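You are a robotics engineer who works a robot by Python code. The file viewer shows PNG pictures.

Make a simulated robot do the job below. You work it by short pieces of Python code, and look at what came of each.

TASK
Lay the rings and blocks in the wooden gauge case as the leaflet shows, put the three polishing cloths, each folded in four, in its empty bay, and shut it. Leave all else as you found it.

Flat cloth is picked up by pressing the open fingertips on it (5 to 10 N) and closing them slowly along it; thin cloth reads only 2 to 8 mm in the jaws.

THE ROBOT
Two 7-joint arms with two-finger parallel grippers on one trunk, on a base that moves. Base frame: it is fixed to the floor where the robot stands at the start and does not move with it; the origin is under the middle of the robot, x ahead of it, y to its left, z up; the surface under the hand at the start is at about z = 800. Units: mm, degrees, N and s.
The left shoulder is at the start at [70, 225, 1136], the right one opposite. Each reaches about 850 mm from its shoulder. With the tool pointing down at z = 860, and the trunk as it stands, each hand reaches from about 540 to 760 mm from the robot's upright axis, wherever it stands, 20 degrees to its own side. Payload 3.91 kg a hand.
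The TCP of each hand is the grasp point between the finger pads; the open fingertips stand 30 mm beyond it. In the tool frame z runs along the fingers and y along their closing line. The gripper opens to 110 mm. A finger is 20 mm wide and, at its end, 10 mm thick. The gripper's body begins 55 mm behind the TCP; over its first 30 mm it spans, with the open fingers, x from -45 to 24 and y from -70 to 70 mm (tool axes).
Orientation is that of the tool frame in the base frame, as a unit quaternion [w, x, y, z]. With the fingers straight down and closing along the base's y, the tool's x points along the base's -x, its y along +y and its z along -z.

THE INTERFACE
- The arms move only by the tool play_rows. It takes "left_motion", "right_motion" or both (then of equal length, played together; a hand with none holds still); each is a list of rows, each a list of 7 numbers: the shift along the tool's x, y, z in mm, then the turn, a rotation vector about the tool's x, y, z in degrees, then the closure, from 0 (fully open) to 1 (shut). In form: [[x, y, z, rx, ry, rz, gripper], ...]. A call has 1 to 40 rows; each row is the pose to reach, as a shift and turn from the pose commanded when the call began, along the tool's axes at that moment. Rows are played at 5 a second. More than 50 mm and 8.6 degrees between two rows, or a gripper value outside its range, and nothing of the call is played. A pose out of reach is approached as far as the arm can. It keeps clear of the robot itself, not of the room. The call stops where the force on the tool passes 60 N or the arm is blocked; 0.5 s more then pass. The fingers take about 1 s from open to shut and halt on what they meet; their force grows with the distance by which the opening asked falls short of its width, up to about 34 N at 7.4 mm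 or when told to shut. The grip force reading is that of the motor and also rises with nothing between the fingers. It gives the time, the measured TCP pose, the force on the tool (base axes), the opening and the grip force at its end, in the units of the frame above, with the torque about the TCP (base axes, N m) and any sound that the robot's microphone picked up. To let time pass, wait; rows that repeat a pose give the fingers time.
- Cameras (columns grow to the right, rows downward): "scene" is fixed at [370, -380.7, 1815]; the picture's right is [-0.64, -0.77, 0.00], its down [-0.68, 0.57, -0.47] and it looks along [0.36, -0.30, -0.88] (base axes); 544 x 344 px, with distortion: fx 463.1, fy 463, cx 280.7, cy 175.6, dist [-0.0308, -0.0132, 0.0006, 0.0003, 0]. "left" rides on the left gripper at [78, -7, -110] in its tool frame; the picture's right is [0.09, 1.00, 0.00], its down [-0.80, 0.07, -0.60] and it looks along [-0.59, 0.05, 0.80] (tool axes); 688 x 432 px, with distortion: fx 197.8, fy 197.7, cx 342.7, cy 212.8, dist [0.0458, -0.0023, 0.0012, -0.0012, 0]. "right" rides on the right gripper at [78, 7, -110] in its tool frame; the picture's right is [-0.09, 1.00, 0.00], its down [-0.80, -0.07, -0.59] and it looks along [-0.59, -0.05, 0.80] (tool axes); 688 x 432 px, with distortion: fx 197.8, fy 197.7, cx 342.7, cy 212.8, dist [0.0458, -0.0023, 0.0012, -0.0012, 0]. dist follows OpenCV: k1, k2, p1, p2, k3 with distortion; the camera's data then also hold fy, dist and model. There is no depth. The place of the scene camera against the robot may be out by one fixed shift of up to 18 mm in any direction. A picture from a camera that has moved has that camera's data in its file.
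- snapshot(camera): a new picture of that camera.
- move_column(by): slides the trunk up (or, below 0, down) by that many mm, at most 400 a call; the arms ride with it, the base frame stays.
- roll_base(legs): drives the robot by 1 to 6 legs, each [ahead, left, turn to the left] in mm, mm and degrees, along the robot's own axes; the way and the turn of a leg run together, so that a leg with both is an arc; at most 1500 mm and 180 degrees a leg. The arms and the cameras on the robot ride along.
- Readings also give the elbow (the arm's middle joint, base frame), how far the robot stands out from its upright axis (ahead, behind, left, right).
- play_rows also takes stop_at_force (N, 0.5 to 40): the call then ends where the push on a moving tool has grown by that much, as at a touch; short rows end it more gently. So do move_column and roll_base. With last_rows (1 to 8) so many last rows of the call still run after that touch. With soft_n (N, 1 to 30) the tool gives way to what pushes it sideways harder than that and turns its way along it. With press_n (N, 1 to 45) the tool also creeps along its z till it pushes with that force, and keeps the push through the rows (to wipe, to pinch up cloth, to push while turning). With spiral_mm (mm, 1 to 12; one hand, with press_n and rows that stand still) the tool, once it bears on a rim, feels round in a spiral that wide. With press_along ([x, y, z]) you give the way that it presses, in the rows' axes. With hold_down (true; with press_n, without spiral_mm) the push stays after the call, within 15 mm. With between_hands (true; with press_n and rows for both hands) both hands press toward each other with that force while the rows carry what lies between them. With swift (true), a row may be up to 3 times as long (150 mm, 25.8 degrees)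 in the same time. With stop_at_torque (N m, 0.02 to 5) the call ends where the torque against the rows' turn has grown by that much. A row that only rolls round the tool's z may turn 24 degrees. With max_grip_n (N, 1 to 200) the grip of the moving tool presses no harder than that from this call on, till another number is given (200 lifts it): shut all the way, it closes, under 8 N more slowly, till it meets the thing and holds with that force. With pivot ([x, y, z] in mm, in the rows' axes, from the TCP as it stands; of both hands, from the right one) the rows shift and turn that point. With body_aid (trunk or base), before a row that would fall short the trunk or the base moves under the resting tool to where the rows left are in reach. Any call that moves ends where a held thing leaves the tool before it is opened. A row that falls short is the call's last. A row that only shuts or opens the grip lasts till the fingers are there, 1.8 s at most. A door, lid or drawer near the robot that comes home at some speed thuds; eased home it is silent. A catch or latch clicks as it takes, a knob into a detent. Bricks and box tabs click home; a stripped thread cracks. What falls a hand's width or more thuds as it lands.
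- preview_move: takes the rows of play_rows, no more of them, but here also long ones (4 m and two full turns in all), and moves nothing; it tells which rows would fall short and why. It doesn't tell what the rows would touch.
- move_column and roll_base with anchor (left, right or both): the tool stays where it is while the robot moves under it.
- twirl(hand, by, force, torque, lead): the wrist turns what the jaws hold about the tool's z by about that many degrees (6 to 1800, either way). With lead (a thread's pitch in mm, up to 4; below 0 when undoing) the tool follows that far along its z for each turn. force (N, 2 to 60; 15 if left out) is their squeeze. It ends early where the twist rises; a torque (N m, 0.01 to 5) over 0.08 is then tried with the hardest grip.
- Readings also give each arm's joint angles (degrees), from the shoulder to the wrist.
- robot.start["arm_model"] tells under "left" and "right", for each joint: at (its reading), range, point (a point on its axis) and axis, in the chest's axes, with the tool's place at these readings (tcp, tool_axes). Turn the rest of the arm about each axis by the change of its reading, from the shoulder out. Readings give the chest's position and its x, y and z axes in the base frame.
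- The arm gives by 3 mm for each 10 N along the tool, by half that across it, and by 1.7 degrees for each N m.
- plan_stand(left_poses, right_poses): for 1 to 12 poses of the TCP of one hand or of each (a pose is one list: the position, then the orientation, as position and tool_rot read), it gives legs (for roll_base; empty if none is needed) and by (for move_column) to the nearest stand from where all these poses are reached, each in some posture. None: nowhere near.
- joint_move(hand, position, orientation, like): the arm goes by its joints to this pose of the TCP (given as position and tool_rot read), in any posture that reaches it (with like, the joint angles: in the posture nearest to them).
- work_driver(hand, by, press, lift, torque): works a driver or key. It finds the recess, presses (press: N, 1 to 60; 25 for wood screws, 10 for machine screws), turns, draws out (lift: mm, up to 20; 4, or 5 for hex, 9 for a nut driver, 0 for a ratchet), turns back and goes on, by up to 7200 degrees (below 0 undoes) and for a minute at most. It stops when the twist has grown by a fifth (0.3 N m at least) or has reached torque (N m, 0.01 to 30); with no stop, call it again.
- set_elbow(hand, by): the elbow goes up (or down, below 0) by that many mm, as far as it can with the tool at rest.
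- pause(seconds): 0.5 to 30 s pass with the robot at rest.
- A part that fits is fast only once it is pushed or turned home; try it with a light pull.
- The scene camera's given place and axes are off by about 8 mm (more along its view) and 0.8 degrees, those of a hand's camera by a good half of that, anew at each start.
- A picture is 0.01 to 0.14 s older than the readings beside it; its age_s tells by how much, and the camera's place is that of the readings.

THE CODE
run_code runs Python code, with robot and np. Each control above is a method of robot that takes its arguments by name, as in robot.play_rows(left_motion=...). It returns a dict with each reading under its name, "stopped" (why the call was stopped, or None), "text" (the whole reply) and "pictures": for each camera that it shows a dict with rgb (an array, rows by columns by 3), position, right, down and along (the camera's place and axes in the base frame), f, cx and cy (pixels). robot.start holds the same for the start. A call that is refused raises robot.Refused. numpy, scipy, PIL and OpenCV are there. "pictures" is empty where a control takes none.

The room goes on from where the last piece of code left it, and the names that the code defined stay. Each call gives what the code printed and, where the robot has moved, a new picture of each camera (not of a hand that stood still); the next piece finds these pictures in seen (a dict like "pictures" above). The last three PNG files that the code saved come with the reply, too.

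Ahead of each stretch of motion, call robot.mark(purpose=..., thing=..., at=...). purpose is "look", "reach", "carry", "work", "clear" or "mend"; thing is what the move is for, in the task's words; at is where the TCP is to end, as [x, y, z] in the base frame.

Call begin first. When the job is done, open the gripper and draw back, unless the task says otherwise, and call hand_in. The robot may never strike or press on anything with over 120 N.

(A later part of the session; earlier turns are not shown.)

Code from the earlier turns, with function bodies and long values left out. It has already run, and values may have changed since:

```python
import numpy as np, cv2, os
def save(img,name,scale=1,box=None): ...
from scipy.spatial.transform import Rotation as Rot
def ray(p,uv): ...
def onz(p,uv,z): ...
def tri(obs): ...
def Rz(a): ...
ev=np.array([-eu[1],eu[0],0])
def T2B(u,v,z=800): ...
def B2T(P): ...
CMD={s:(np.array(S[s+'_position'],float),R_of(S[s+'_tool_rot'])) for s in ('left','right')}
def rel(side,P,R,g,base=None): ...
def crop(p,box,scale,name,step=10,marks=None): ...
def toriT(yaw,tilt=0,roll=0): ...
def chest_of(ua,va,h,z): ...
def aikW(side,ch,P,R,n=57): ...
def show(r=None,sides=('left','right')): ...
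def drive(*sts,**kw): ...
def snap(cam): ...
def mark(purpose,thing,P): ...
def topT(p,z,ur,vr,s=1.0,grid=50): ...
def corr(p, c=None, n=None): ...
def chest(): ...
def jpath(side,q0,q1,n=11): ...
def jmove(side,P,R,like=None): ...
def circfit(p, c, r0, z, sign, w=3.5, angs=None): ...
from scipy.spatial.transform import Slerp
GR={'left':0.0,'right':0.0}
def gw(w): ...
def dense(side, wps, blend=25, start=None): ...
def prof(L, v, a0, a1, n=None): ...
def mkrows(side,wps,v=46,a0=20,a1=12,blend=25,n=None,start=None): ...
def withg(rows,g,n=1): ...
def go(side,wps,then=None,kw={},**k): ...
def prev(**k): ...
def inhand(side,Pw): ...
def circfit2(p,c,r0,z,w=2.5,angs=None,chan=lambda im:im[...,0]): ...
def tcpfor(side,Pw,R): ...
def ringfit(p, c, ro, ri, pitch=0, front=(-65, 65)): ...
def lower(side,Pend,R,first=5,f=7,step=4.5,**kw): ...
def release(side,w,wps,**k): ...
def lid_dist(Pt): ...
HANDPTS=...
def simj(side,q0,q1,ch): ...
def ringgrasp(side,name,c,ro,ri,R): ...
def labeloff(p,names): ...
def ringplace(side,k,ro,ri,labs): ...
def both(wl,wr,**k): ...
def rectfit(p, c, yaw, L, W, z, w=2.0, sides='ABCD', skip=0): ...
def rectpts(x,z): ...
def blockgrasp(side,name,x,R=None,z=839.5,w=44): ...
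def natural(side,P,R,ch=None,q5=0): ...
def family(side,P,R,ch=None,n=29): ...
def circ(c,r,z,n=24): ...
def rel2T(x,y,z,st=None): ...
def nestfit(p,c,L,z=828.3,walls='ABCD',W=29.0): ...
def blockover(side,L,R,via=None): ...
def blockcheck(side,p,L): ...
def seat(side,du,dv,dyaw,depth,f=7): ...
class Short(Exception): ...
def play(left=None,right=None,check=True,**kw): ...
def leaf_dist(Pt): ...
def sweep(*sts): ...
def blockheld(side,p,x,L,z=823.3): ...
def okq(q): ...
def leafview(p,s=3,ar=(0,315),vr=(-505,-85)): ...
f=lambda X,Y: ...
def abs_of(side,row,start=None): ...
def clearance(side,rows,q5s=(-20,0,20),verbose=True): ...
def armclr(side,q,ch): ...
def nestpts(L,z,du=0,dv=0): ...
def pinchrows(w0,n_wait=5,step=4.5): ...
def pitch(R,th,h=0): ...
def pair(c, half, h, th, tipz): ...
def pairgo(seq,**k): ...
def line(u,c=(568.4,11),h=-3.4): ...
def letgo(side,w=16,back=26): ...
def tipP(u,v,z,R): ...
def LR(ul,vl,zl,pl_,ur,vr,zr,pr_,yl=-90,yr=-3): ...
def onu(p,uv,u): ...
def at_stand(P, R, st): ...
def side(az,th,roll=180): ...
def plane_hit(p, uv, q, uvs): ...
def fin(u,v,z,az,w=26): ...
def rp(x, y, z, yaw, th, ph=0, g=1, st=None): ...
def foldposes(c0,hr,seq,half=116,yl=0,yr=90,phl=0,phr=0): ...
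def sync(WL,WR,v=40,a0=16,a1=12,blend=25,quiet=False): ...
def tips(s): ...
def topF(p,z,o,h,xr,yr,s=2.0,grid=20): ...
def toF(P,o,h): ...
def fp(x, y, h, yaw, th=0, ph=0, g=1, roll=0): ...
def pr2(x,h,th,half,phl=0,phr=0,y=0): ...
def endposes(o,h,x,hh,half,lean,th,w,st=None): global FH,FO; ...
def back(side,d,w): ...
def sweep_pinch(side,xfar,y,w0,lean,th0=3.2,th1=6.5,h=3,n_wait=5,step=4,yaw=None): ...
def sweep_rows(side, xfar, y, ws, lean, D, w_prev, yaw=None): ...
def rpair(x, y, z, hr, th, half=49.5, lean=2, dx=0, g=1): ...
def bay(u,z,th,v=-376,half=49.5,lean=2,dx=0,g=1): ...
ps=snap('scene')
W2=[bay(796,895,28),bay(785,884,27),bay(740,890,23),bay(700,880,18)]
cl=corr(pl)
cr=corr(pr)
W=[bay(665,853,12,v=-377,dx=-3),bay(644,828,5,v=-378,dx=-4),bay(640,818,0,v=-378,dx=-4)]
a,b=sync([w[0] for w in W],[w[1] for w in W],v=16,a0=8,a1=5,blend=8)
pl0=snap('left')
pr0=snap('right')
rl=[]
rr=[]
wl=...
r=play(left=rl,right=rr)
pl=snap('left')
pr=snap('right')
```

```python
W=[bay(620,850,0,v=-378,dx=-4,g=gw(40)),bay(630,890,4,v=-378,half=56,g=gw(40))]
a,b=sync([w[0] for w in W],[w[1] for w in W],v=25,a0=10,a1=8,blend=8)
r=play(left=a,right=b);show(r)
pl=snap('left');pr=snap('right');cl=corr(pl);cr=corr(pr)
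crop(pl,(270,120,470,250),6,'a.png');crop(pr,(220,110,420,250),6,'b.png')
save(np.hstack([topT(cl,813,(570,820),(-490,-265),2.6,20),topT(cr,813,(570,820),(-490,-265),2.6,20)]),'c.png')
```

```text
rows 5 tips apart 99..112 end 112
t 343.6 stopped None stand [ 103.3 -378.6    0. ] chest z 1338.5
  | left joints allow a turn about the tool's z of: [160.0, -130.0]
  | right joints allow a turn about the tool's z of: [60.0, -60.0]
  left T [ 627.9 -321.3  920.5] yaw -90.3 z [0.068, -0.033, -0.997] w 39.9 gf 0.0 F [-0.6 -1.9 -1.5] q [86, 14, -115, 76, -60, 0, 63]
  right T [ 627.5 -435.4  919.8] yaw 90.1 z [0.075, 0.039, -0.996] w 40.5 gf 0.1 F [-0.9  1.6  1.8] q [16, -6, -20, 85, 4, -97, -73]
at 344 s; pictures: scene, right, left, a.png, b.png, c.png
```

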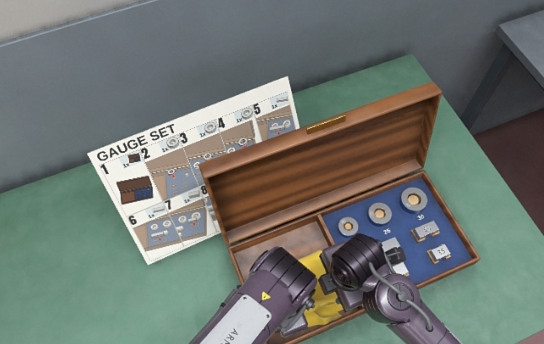

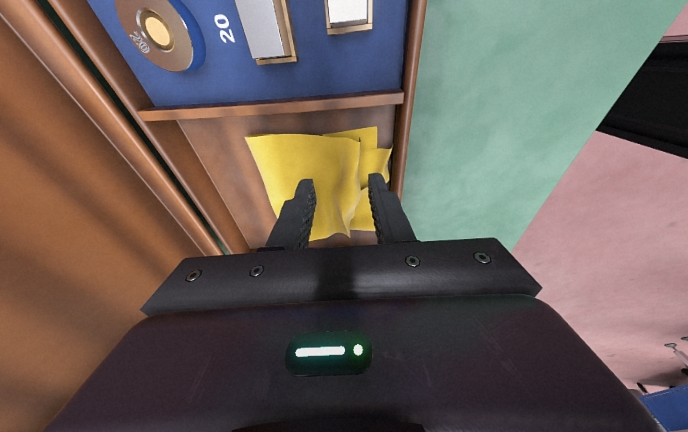

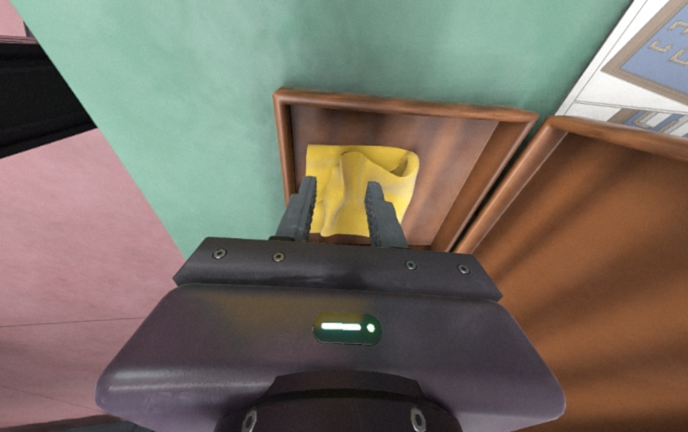

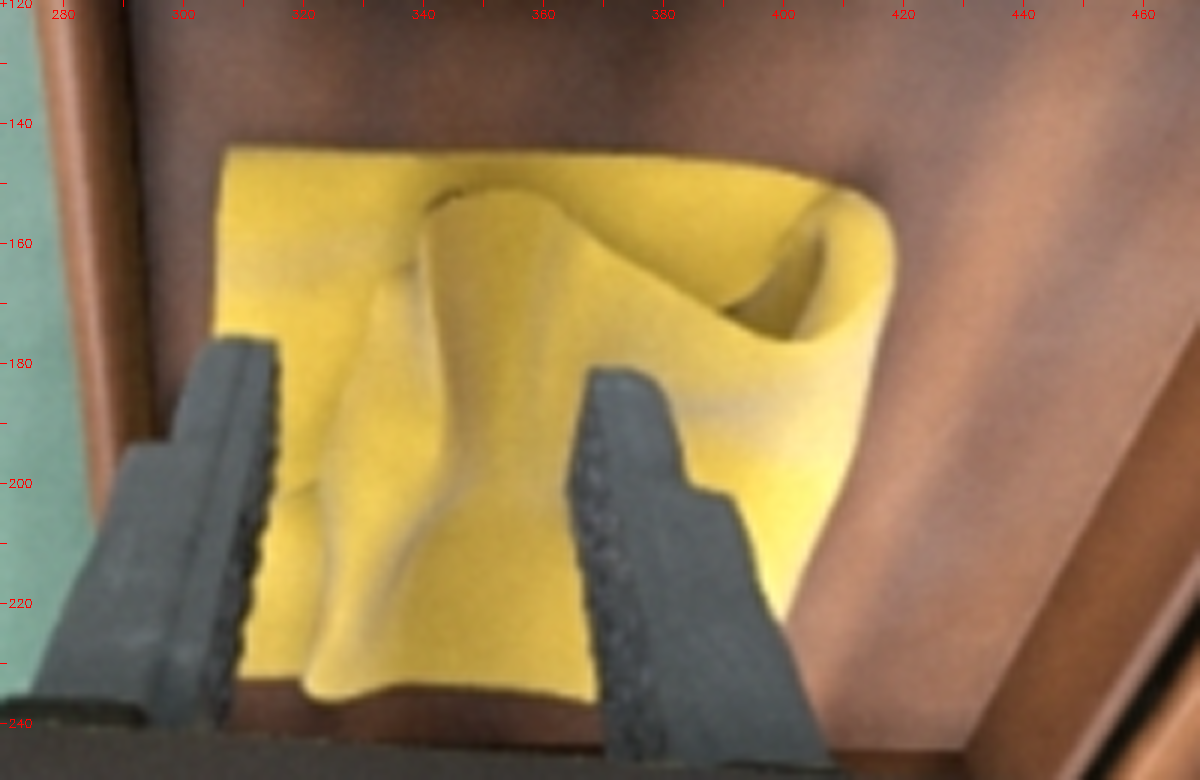

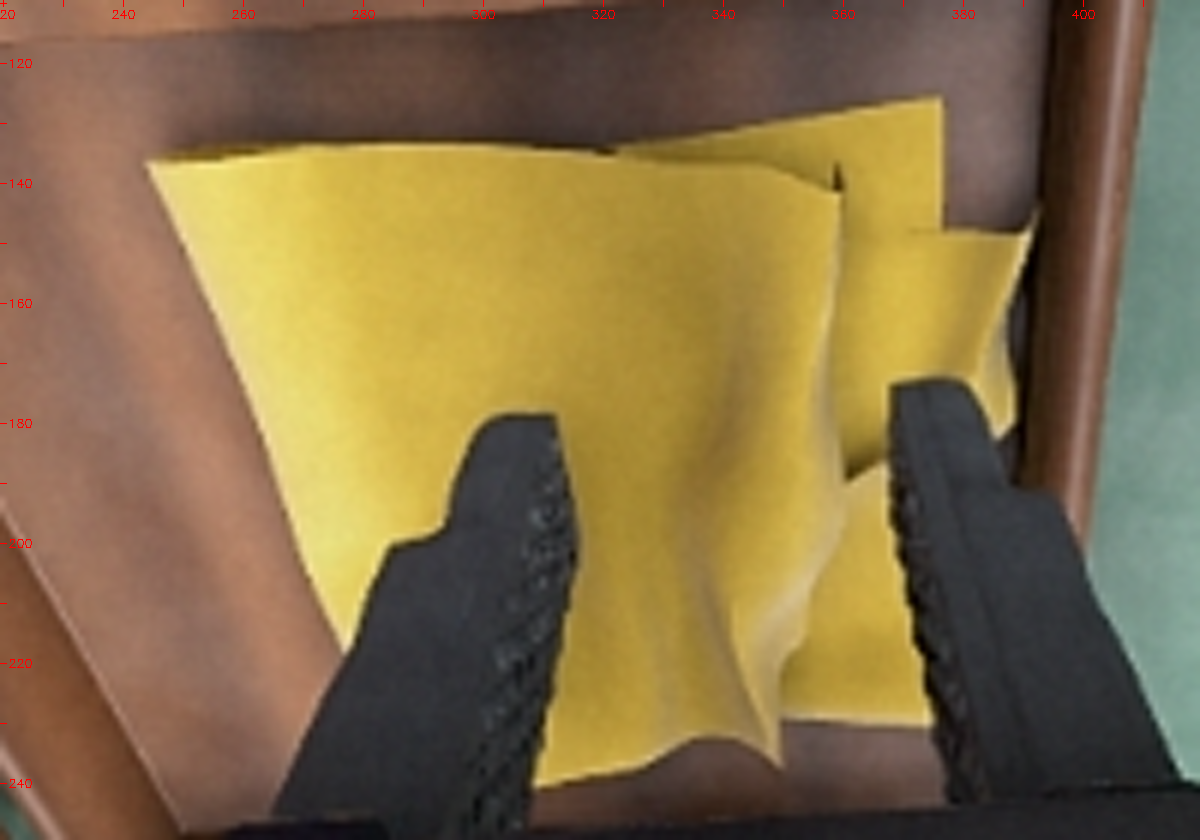

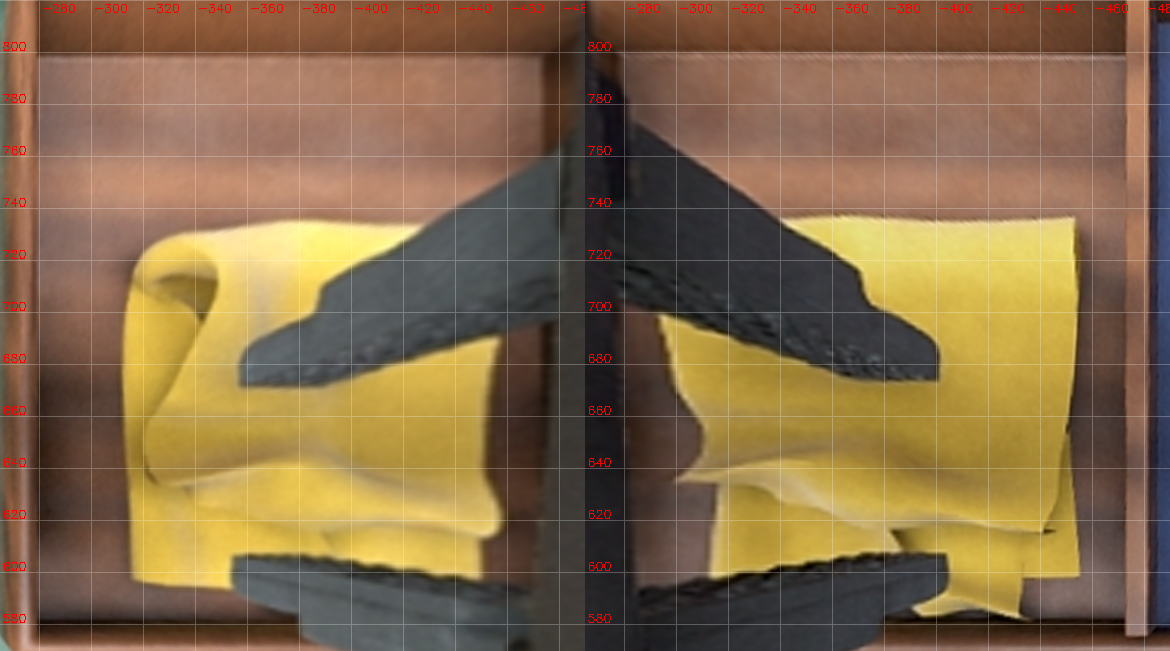

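```python
for n,a,b in [('left apex',(341,155),(350,237.5)),('right apex',(321,234),(359.5,141.5)),('lower fold corner',(307.5,144),(374,230)),('valley',(355,151),(336,232)),('bottom corner',(311,232),(376.5,126))]:
    X,e=tri([(cl,a),(cr,b)]);print(n,B2T(X),e)
for z in (810,825,840,855): print(z,[np.round(B2T(onz(cl,uv,z))[:2]).tolist() for uv in [(400,176),(418,163),(410,151),(380,166)]])
Rc=[(309,241),(325,238),(336,232),(345,233),(350,237)]
for uv in [(341,155),(350,151),(362,153),(372,161),(380,166)]: print(uv,np.round(B2T(plane_hit(cl,uv,cr,Rc))))
```

```text
left apex [ 632.8 -317.9  831.2] [0.1, 0.1]
right apex [ 615.2 -444.   821.7] [0.2, 0.2]
lower fold corner [ 598.4 -315.1  814.4] [0.9, 0.9]
valley [ 651.1 -317.6  819.3] [2.1, 2.1]
bottom corner [ 598.9 -453.6  808.2] [0.8, 0.8]
810 [[712.0, -350.0], [730.0, -331.0], [715.0, -317.0], [684.0, -338.0]]
825 [[706.0, -342.0], [722.0, -325.0], [708.0, -312.0], [679.0, -331.0]]
840 [[699.0, -334.0], [714.0, -318.0], [701.0, -306.0], [674.0, -324.0]]
855 [[692.0, -326.0], [706.0, -312.0], [694.0, -300.0], [669.0, -317.0]]
(341, 155) [ 633. -318.  830.]
(350, 151) [ 643. -317.  821.]
(362, 153) [ 656. -318.  823.]
(372, 161) [ 666. -321.  834.]
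(380, 166) [ 674. -324.  839.]
at 344 s; pictures: none, as the robot has not moved
```

```python
Rl=pitch(toriT(-90),4);Rr=pitch(toriT(90),12)
mark('work','yellow polishing cloth',tipP(708,-333,815,Rl))
wl=[(tipP(698,-333,872,Rl),Rl,gw(8)),(tipP(702,-333,840,Rl),Rl,gw(8)),(tipP(708,-333,817,Rl),Rl,gw(8))]
wr=[(tipP(625,-470,900,Rr),Rr,gw(44))]*3
a,b=sync(wl,wr,v=22,a0=12,a1=4,blend=8)
r=play(left=a,right=b);show(r,('left',))
pl0=snap('left')
r=go('left',[(tipP(708,-333,850,Rl),Rl,gw(8)),(tipP(670,-310,905,Rl),Rl,gw(44))],v=30,blend=10)
pl=snap('left');pr=snap('right');cl=corr(pl);cr=corr(pr)
crop(pl0,(220,120,420,250),5,'c.png');crop(pl,(240,120,440,250),6,'a.png');crop(pr,(220,120,420,250),6,'b.png')
```

```text
rows 9 tips apart 112..180 end 180
t 346.4 stopped None stand [ 103.3 -378.6    0. ] chest z 1338.5
  | left joints allow a turn about the tool's z of: [240.0, -160.0]
  | right joints allow a turn about the tool's z of: [300.0, -170.0]
  left T [ 705.6 -332.2  846.6] yaw -90.2 z [0.073, -0.002, -0.997] w 7.5 gf 0.0 F [ 0.3 -1.3 -0.2] q [73, -8, -124, 28, -56, 14, 47]
at 348 s; pictures: scene, right, left, c.png, a.png, b.png
```

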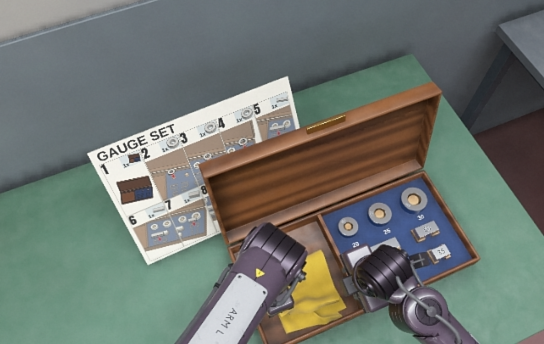

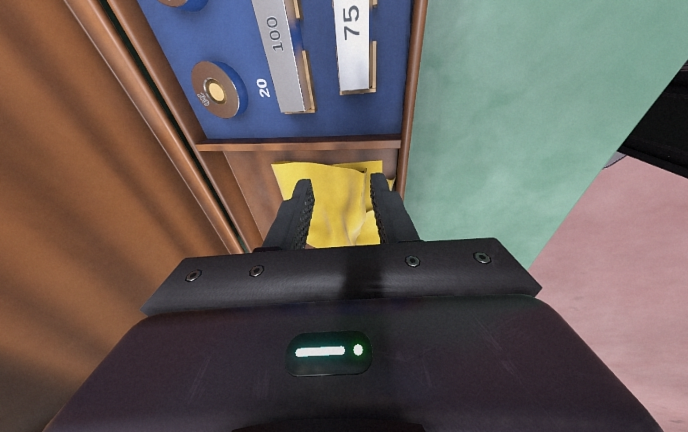

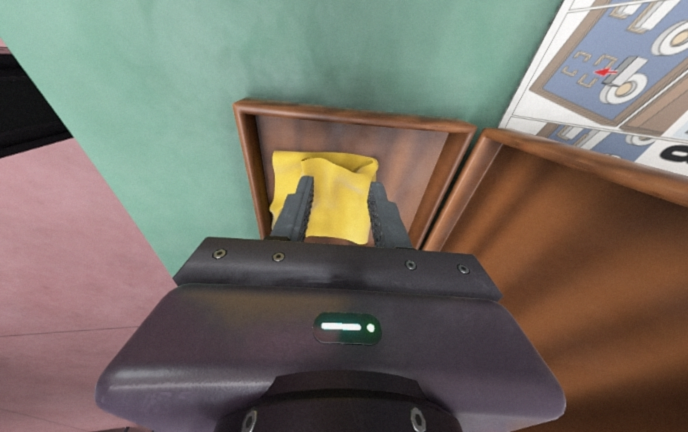

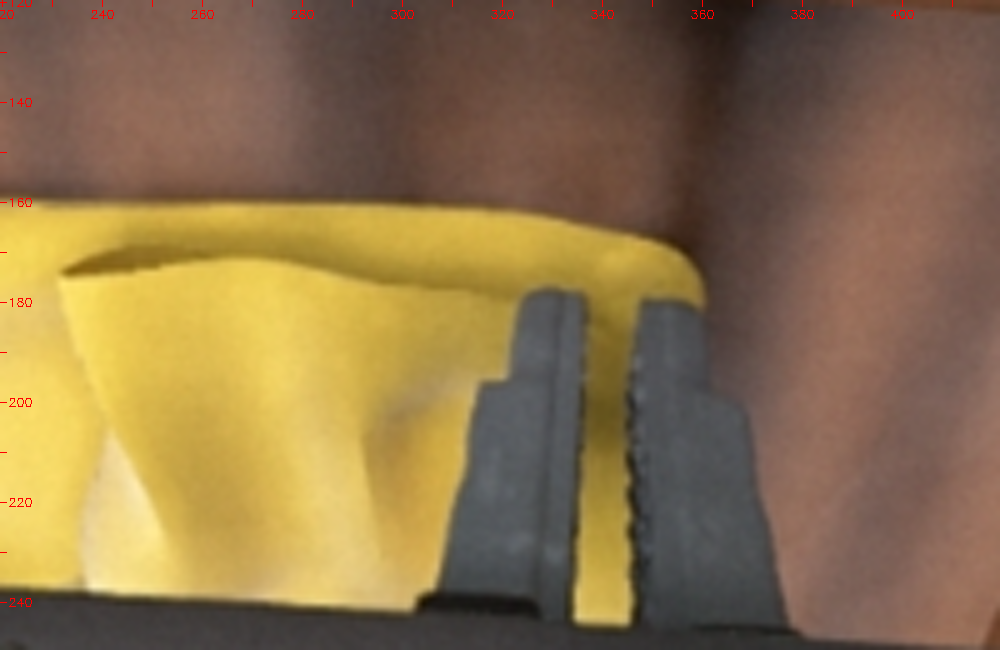

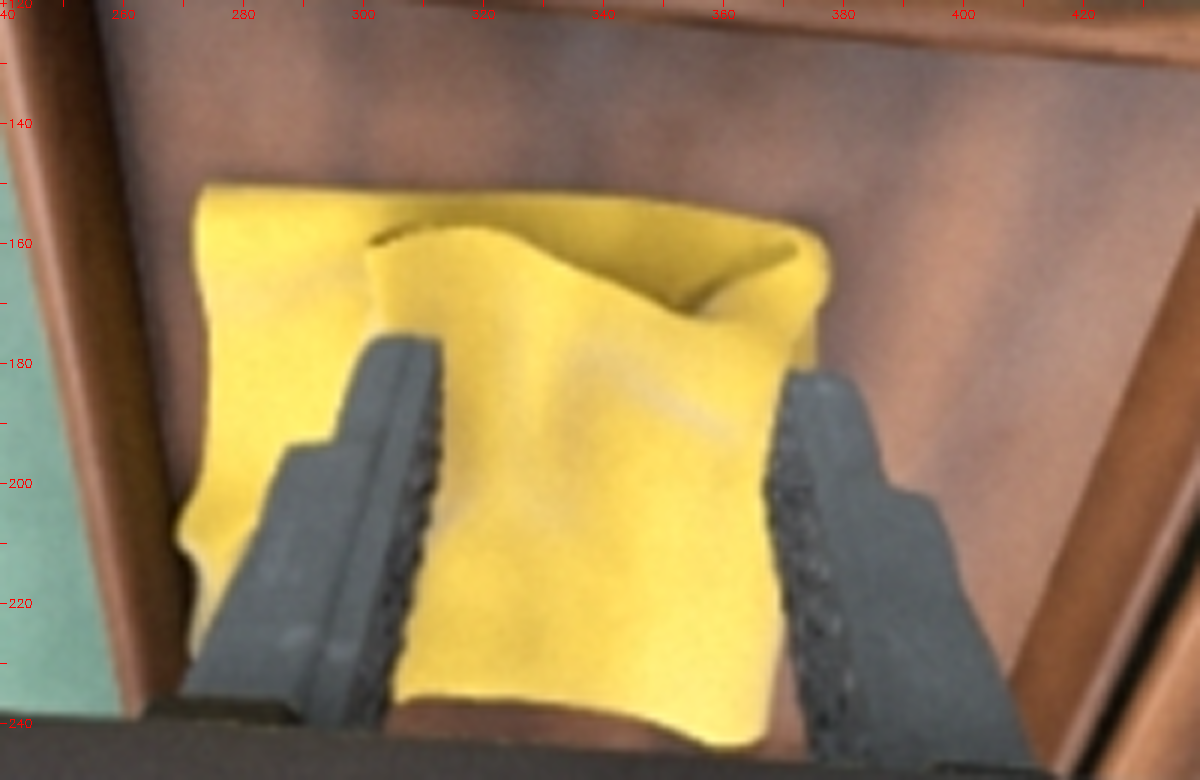

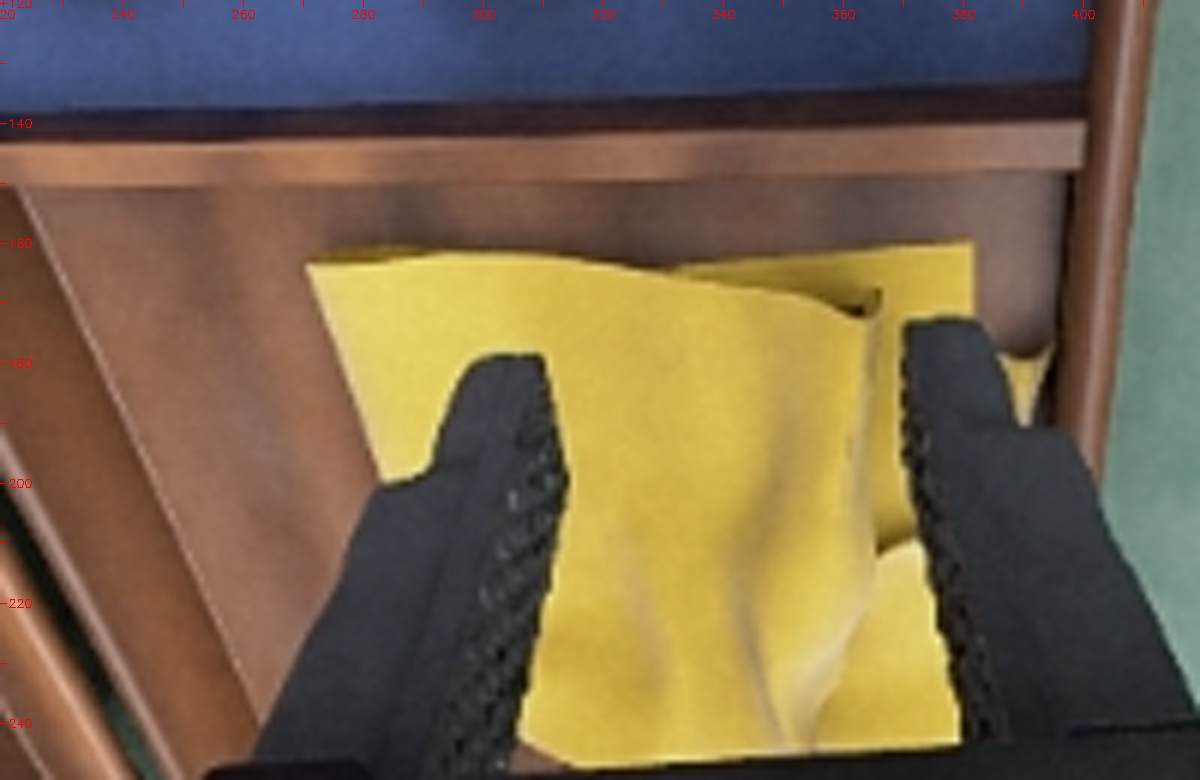

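```python
def fam(side,P,R,ch,n=43):
    Q,m=aikW(side,ch,P,R,n)
    return [np.round(q).astype(int).tolist() for q,mm in zip(Q,m) if mm>6 and q[1]>-4]
for z,dist in ((1339,470),(1339,520),(1280,500)):
    ch=chest_of(385-dist,0,0,z)
    for s,sg in (('left',1),('right',-1)):
        R=pitch(pitch(toriT(-90*sg),sg*3,-90),90);P=tipP(386,53*sg,802,R)
        print(z,dist,s,fam(s,P,R,ch)[::3])
ch=chest_of(130,330,-55,1339)
for v,zz,th in ((70,811,35),(-95,935,16)):
    for s,sg in (('left',1),('right',-1)):
        R=pitch(toriT(-90-90*sg),th,-90);P=tipP(503+122*sg,v,zz,R)
        print(v,s,np.round(Rz(55)@(B2T(P)-[130,330,0])),fam(s,P,R,ch)[::4])
show()
```

```text
1339 470 left [[-8, -3, -38, 54, 44, 36, -69], [-3, -1, -49, 49, 56, 29, -58], [3, 0, -65, 42, 68, 18, -46]]
1339 470 right [[-9, -4, -35, 55, 40, 37, -72], [-5, -1, -45, 51, 52, 32, -62], [1, 0, -59, 45, 64, 23, -50], [9, 1, -82, 36, 76, 4, -36]]
1339 520 left []
1339 520 right [[4, -4, -46, 41, 52, 30, -57], [10, -4, -62, 33, 64, 19, -43]]
1280 500 left [[-14, -3, -29, 73, 28, 29, -86], [-10, 2, -39, 71, 40, 25, -77], [-4, 6, -51, 68, 52, 18, -67], [4, 10, -67, 64, 64, 8, -57], [16, 12, -89, 59, 76, -9, -46]]
1280 500 right [[-14, -3, -29, 73, 28, 29, -86], [-10, 2, -39, 71, 40, 25, -76], [-4, 7, -51, 68, 52, 18, -66], [4, 11, -67, 65, 64, 8, -56], [16, 13, -89, 60, 76, -9, -45]]
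70 left [483. 266. 836.] [[-4, 10, 17, 87, -56, -44, -85], [1, 44, -20, 89, -40, -21, -53], [24, 60, -60, 91, -24, -12, -32], [62, 61, -113, 92, -8, -8, -14]]
70 right [343.  66. 836.] [[27, -3, -77, 73, -60, -98, 79], [27, 0, -81, 77, -44, -98, 65], [28, 2, -84, 79, -28, -97, 53], [29, 3, -88, 81, -12, -97, 40], [30, 3, -92, 81, 4, -97, 28], [30, 2, -96, 80, 20, -97, 16], [31, 1, -100, 78, 36, -98, 3], [31, -2, -104, 75, 52, -98, -10]]
-95 left [625. 166. 964.] [[41, 6, -3, 58, -76, -73, -49], [35, -2, 9, 65, -60, -85, -72], [63, 27, -63, 60, -72, -24, -16], [84, 29, -105, 66, -56, 1, 4], [97, 24, -130, 70, -40, 13, 19]]
-95 right [485. -33. 964.] [[17, -4, -25, 92, -44, -105, 13], [17, 0, -30, 94, -28, -103, 2], [18, 3, -36, 95, -12, -103, -9], [19, 5, -41, 95, 4, -103, -20], [22, 7, -47, 95, 20, -103, -31], [25, 8, -52, 93, 36, -104, -41], [29, 8, -58, 91, 52, -106, -52], [87, 9, -109, 85, -76, -16, 112], [102, 1, -129, 89, -60, -1, 122]]
t 348.0 stopped None stand [ 103.3 -378.6    0. ] chest z 1339.4
  left T [ 667.  -309.1  935.2] yaw -89.7 z [0.072, 0.004, -0.997] w 44.4 gf 0.1 F [-0.5 -1.  -2.6] q [87, 11, -115, 67, -63, 3, 58]
  right T [ 618.9 -469.6  929.3] yaw 89.9 z [0.204, -0.002, -0.979] w 43.5 gf 0.0 F [-2.1  2.4  2.5] q [10, 1, -22, 95, 4, -93, -72]
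at 348 s; pictures: none, as the robot has not moved
```

```python
FO=np.array([568.5,366.6]);FH=3.3
S5=(*(FO-485*np.array([np.cos(np.radians(FH)),np.sin(np.radians(FH))])),FH)
l=fp(0,123,75,-90,g=gw(44));r_=fp(0,-123,75,90,g=gw(44))
mark('reach','pink polishing cloth',fp(0,123,3,-90)[0])
a,b=sync([(*at_stand(l[0],l[1],S5),l[2])],[(*at_stand(r_[0],r_[1],S5),r_[2])])
r=play(left=a,right=b);sweep(S5)
r=drive(S5);show(r)
pl=snap('left');pr=snap('right');cl=corr(pl);cr=corr(pr)
save(np.hstack([topF(cl,801.5,FO,FH,(-180,180),(-20,200),2.4),topF(cr,801.5,FO,FH,(-180,180),(-200,20),2.4)]),'a.png')
```

```text
rows 5 tips apart 167..246 end 246
clearance lid, leaflet {'left': [166.0, 211.0], 'right': [166.0, 211.0]} axis to table leg 409
t 354.1 stopped None stand [ 84.5 320.6   3.9] chest z 1340.6
  left T [559.5 469.6 905.8] yaw -86.5 z [0.001, -0.006, -1.0] w 44.4 gf 0.1 F [-1.  -1.2 -0.9] q [85, 24, -116, 85, -62, -2, 61]
  right T [572.2 225.9 906.2] yaw 93.3 z [0.002, -0.004, -1.0] w 43.5 gf 0.0 F [-0.3  1.   2.8] q [8, -2, -14, 93, 2, -101, -77]
at 354 s; pictures: scene, right, left, a.png
```

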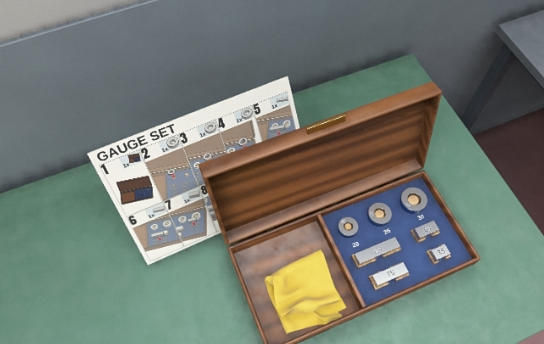

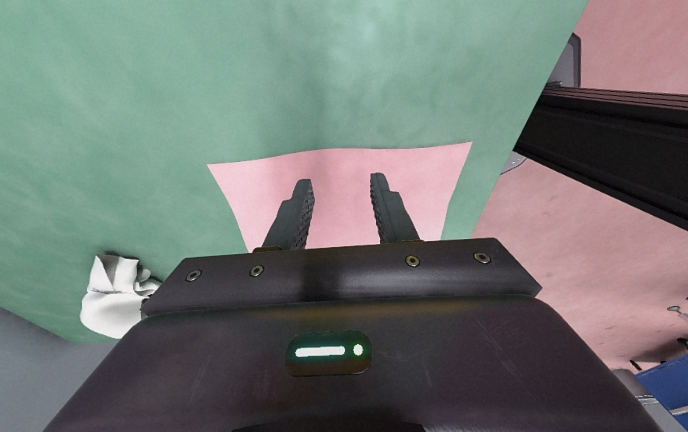

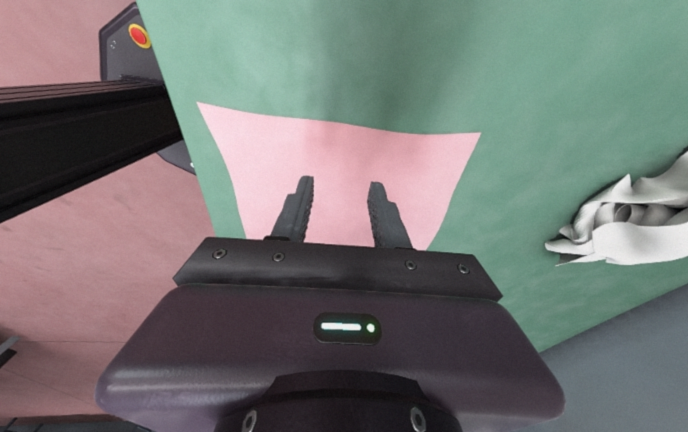

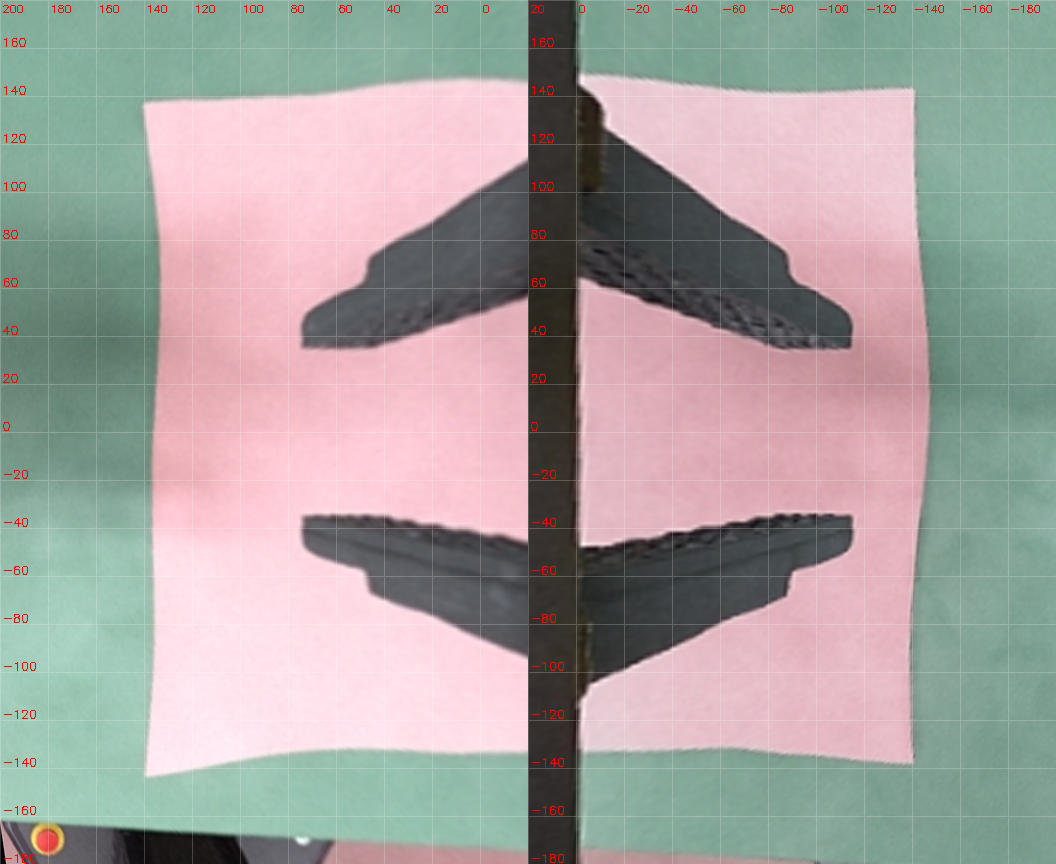

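```python
a,b=sync([fp(-1,119,3,-90,g=gw(44))],[fp(3,-128,3,90,g=gw(44))],a1=8)
r=play(left=a,right=b)
mark('work','pink polishing cloth',fp(-1,119,0,-90)[0])
rows=pinchrows(44,n_wait=4)
r=play(left=rows,right=rows,press_n=7);show(r)
def inrel(W,st): return [(*at_stand(w[0],w[1],st),w[2]) for w in W]
PO,PH=FO.copy(),FH
Wup=[(fp(-1,119,70,-90,6),fp(3,-128,70,90,6)),(fp(-1,119,145,-90,14),fp(3,-128,145,90,14))]
FO=np.array([498.5,50.]);FH=-90;S6=(176,382,-52);HALF=123.5
Wd=[pr2(175,146,16,HALF,15,35),pr2(160,133,16,HALF,15,35),pr2(120,110,20,HALF,12,28),pr2(60,58,26,HALF,8,16),pr2(18,20,31,HALF,3,8),pr2(0,10,33,HALF,0,5)]
a,b=sync([w[0] for w in Wup]+inrel([w[0] for w in Wd],S6),[w[1] for w in Wup]+inrel([w[1] for w in Wd],S6),v=40);prev(left=a,right=b)
```

```text
rows 5 tips apart 244..247 end 247
t 363.9 stopped None stand [ 84.5 320.2   3.9] chest z 1340.6
  | left joints allow a turn about the tool's z of: [240.0, -300.0]
  | right joints allow a turn about the tool's z of: [100.0, -240.0]
  left T [561.2 483.  831.2] yaw -86.7 z [0.002, -0.001, -1.0] w 2.1 gf 9.8 F [ 0.7 -1.2  5. ] q [76, 22, -119, 74, -54, -4, 54]
  right T [578.6 237.1 832.2] yaw 93.2 z [0.002, -0.001, -1.0] w 2.1 gf 14.0 F [-0.6  1.2  9.3] q [10, -2, -15, 79, 1, -89, -75]
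rows 17 tips apart 233..247 end 247
every row is in reach
at 364 s; pictures: scene, right, left
```

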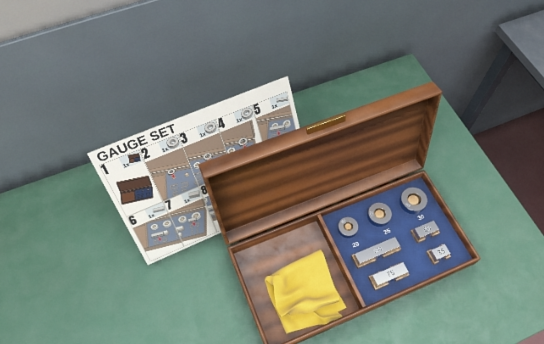

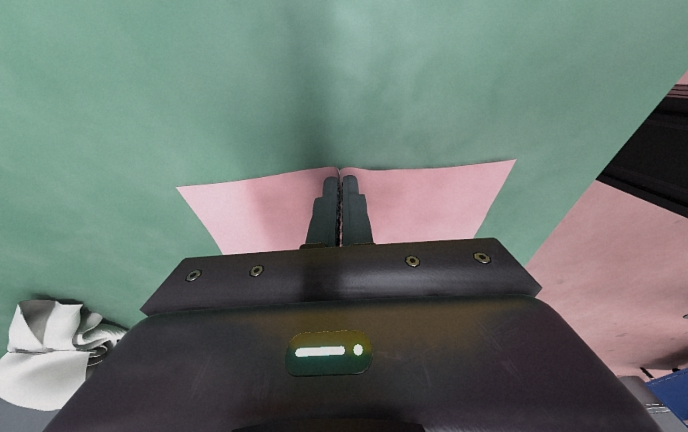

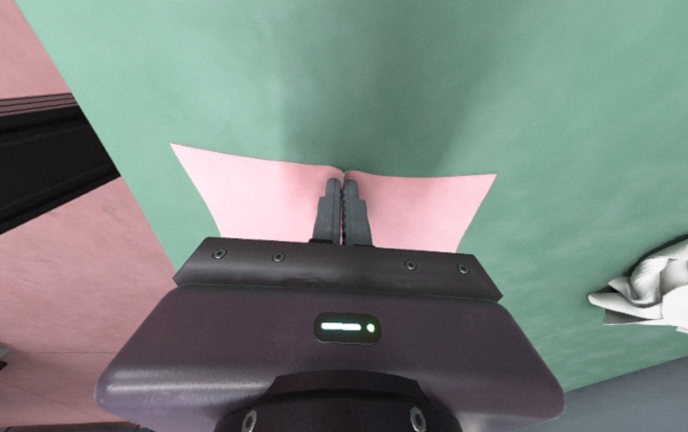

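```python
mark('work','pink polishing cloth',Wd[-1][0][0])
mid=[(pitch(toriT(3.9-19-90*sg),15,3.9-5),sg) for sg in (1,-1)]
w0l,w0r=inrel([Wd[0][0]],S6)[0],inrel([Wd[0][1]],S6)[0]
cm=(Wup[1][0][0]+Wup[1][1][0]+w0l[0]+w0r[0])/4
wm=[(cm+sg*HALF*(Rz(3.9-19)@ev),R,1) for R,sg in mid]
a,b=sync([w[0] for w in Wup]+[wm[0],w0l],[w[1] for w in Wup]+[wm[1],w0r],v=30,a0=12,a1=10)
r=play(left=a,right=b);sweep(S6)
r=drive(S6);show(r)
a,b=sync([w[0] for w in Wd],[w[1] for w in Wd],v=26,a0=10,a1=8,blend=14)
r=play(left=a,right=b);show(r)
pl=snap('left');pr=snap('right');cl=corr(pl);cr=corr(pr)
save(np.hstack([topF(cl,803,FO,FH,(-60,180),(-20,200),2.4),topF(cr,803,FO,FH,(-60,180),(-200,20),2.4)]),'a.png')
```

```text
rows 14 tips apart 244..247 end 247
clearance lid, leaflet {'left': [207.0, 183.0], 'right': [344.0, 302.0]} axis to table leg 309
t 371.3 stopped None stand [177.8 379.3 -52.2] chest z 1340.7
  left T [ 621.8 -120.9  972. ] yaw 179.3 z [0.074, -0.261, -0.962] w 2.1 gf 10.2 F [-1.9  1.3 -1.9] q [89, 4, -119, 48, -52, 11, 14]
  right T [ 372.1 -122.4  973.2] yaw -1.0 z [0.159, -0.226, -0.961] w 2.1 gf 14.2 F [3.1 0.6 3.1] q [8, 5, -18, 105, 15, -96, -49]
rows 12 tips apart 247..247 end 247
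t 375.2 stopped None stand [177.9 379.3 -52.2] chest z 1340.4
  | left joints allow a turn about the tool's z of: [180.0, -280.0]
  | right joints allow a turn about the tool's z of: [210.0, -270.0]
  left T [621.8  65.4 836.5] yaw -179.8 z [0.003, -0.543, -0.84] w 2.1 gf 9.6 F [-0.2  1.7 -0.5] q [73, 43, -124, 89, -10, -14, 0]
  right T [373.8  66.3 836.3] yaw -1.2 z [0.045, -0.539, -0.841] w 2.1 gf 14.3 F [1.8 0.9 1.5] q [30, 20, -95, 95, 35, -92, 3]
at 376 s; pictures: scene, right, left, a.png
```

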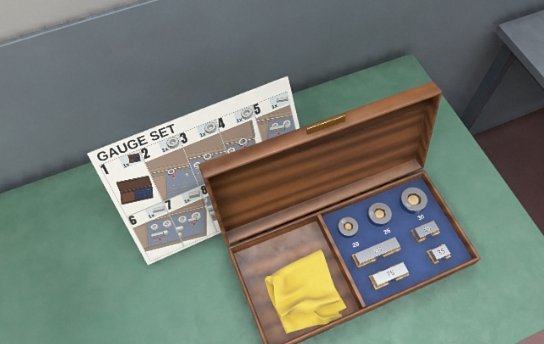

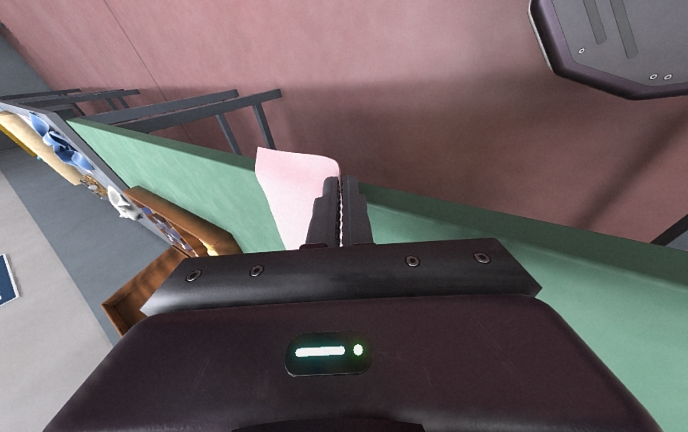

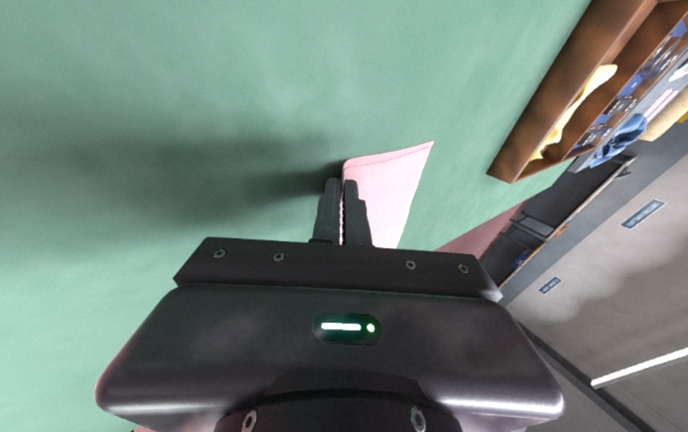

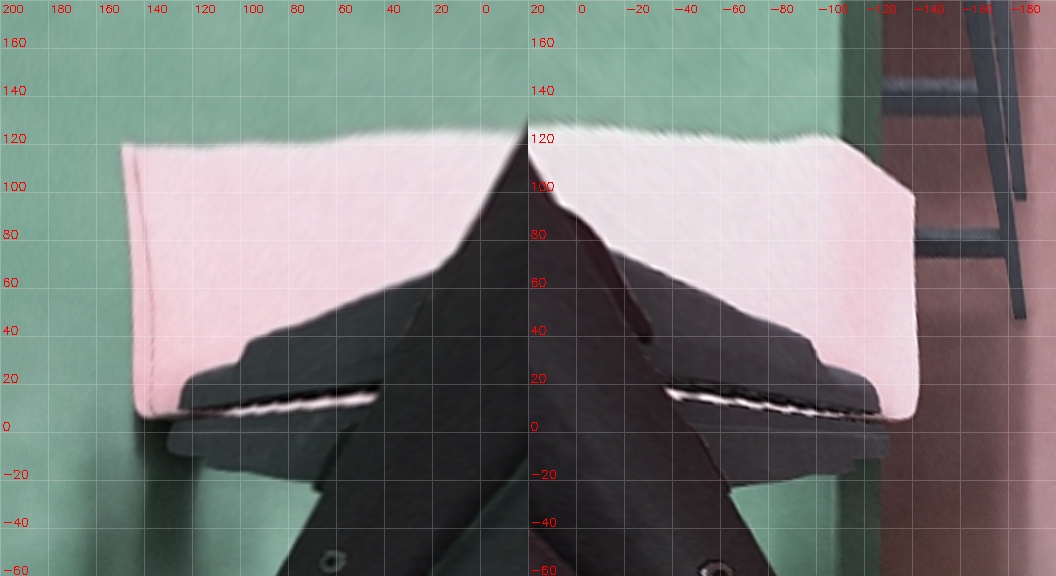

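```python
def onv(p,uv,v):
    d=ray(p,uv)[0];o=p['position'];t=(v-o@ev)/(d@ev);return B2T(o+t*d)
crop(pr,(235,130,365,215),9,'a.png')
for v in (-66,-72,-78): print(v,np.round(onv(cr,(257.5,146),v),1),np.round(onv(cr,(255,176),v),1))
for uv in [(150,143),(230,165),(400,203),(500,228)]: print(np.round(B2T(onz(cr,uv,800)),1))
print(B2T(cr['position']))
```

```text
-66 [363.4 -66.  791.6] [390.6 -66.  808. ]
-72 [365.5 -72.  787.7] [393.6 -72.  804.7]
-78 [367.7 -78.  783.8] [396.5 -78.  801.3]
[ 390.3 -355.2  800. ]
[ 391.3 -124.7  800. ]
[384.7  93.8 800. ]
[385.2 152.6 800. ]
[294.9 128.6 917. ]
at 376 s; pictures: a.png
```

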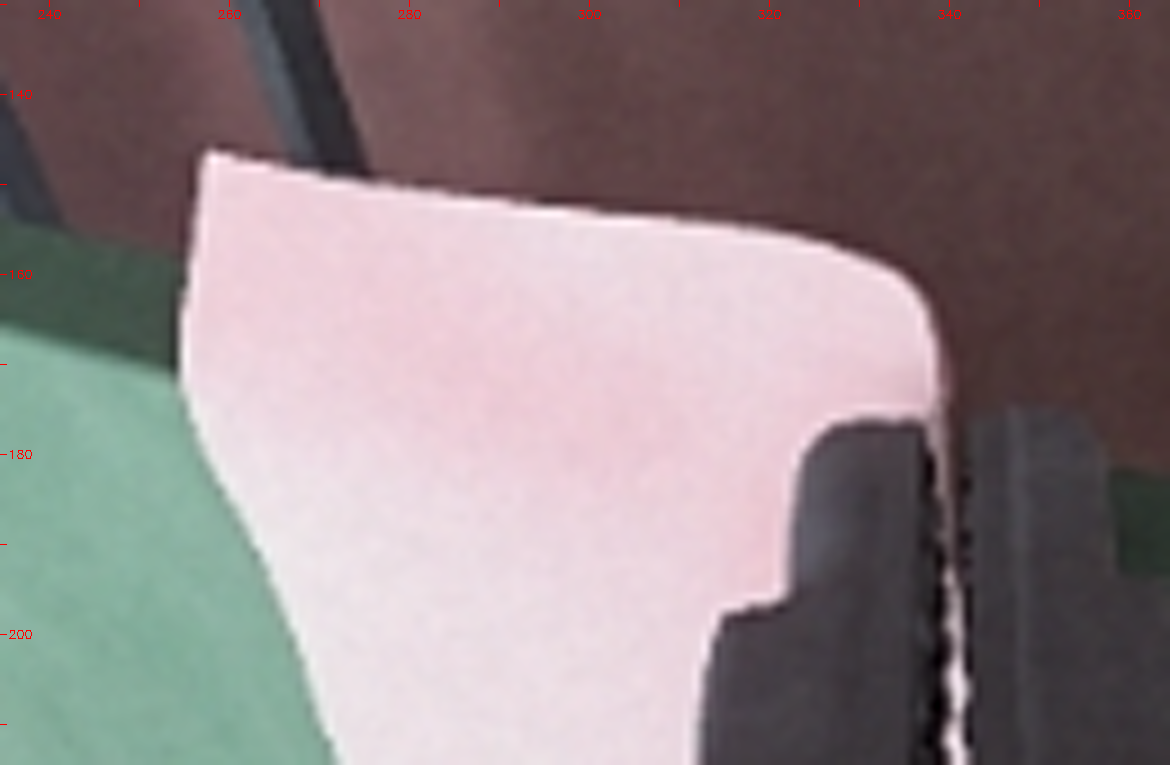

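```python
S7=(-115,0,0)
def lev(u,v,z,w,th=90,half=55,lean=2):
    return bay(u,z,th,v=v,half=half,lean=lean,g=gw(w) if w else 1)
l1,r1=inrel(lev(340,0,912,44),S7)
def midp(side,w,f,dz,g):
    P,R=CMD[side];return (P+(w[0]-P)*f+[0,0,dz],Slerp([0,1],Rot.from_matrix([R,w[1]]))(f).as_matrix(),g)
GR['left']=GR['right']=gw(16)
a,b=sync([back('left',32,16),midp('left',l1,0.35,30,gw(30)),l1],[back('right',32,16),midp('right',r1,0.35,30,gw(30)),r1],v=46);prev(left=a,right=b)
GR['left']=GR['right']=1.0
```

```text
rows 12 tips apart 110..247 end 110
every row is in reach
at 381 s; pictures: scene
```

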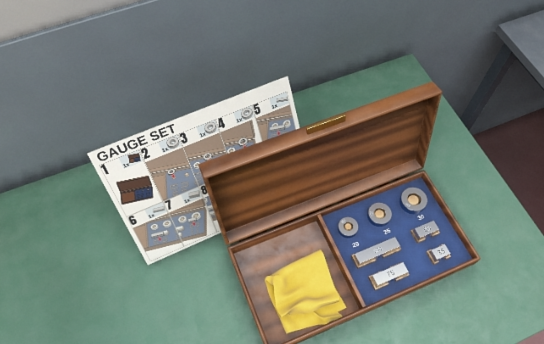

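```python
def lowest(side,rows):
    P0_,R0_=CMD[side];out=[]
    for x in rows:
        P=P0_+R0_@x[:3];R=R0_@Rot.from_rotvec(np.radians(x[3:6])).as_matrix();H=B2T(P+HANDPTS@R.T);H=H[(H[:,0]>385)&(H[:,1]<645)]
        out.append(int(H[:,2].min()) if len(H) else None)
    return out
mark('reach','pink polishing cloth',lev(386,0,802,30)[0][0])
GR['left']=GR['right']=gw(16)
a,b=sync([back('left',32,16),midp('left',l1,0.35,30,gw(30)),l1],[back('right',32,16),midp('right',r1,0.35,30,gw(30)),r1],v=44)
print(lowest('left',a),lowest('right',b))
assert min(x for x in lowest('left',a)+lowest('right',b) if x)>803
z=[[0,0,0,0,0,0,gw(16)]]
r=play(left=z+a,right=z+b)
r=drive(S7);show(r)
print(B2T(tips('left')),B2T(tips('right')))
pl=snap('left');pr=snap('right');save(pl,'l.png',2);save(pr,'r.png',2)
```

```text
rows 12 tips apart 110..247 end 110
[789, 808, 813, 818, 822, 825, 828, 832, 837, 841, 842, 842] [790, 809, 814, 820, 824, 827, 830, 832, 837, 841, 843, 842]
Traceback (most recent call last):
  File "code160", line 11, in <module>
    assert min(x for x in lowest('left',a)+lowest('right',b) if x)>803
           ^^^^^^^^^^^^^^^^^^^^^^^^^^^^^^^^^^^^^^^^^^^^^^^^^^^^^^^^^^^
AssertionError
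at 381 s; pictures: none, as the robot has not moved
```

```python
z=[[0,0,0,0,0,0,gw(16)]]
r=play(left=z+a,right=z+b)
r=drive(S7);show(r)
print(B2T(tips('left')),B2T(tips('right')))
pl=snap('left');pr=snap('right');save(pl,'l.png',2);save(pr,'r.png',2)
```

```text
t 392.3 stopped None stand [-121.2    1.1   -0.9] chest z 1340.9
  left T [304.6  50.2 911.5] yaw 7.2 z [0.999, -0.054, 0.0] w 42.3 gf 0.1 F [-3.5  1.7  2. ] q [13, 21, -92, 80, 84, -10, -59]
  right T [302.6 -62.4 912.1] yaw 99.4 z [1.0, 0.022, -0.002] w 43.5 gf 0.0 F [0.  2.3 0.7] q [67, -1, -147, 90, -36, -113, 93]
[334.6  48.6 911.5] [332.6 -61.7 912. ]
at 392 s; pictures: scene, right, left, l.png, r.png
```

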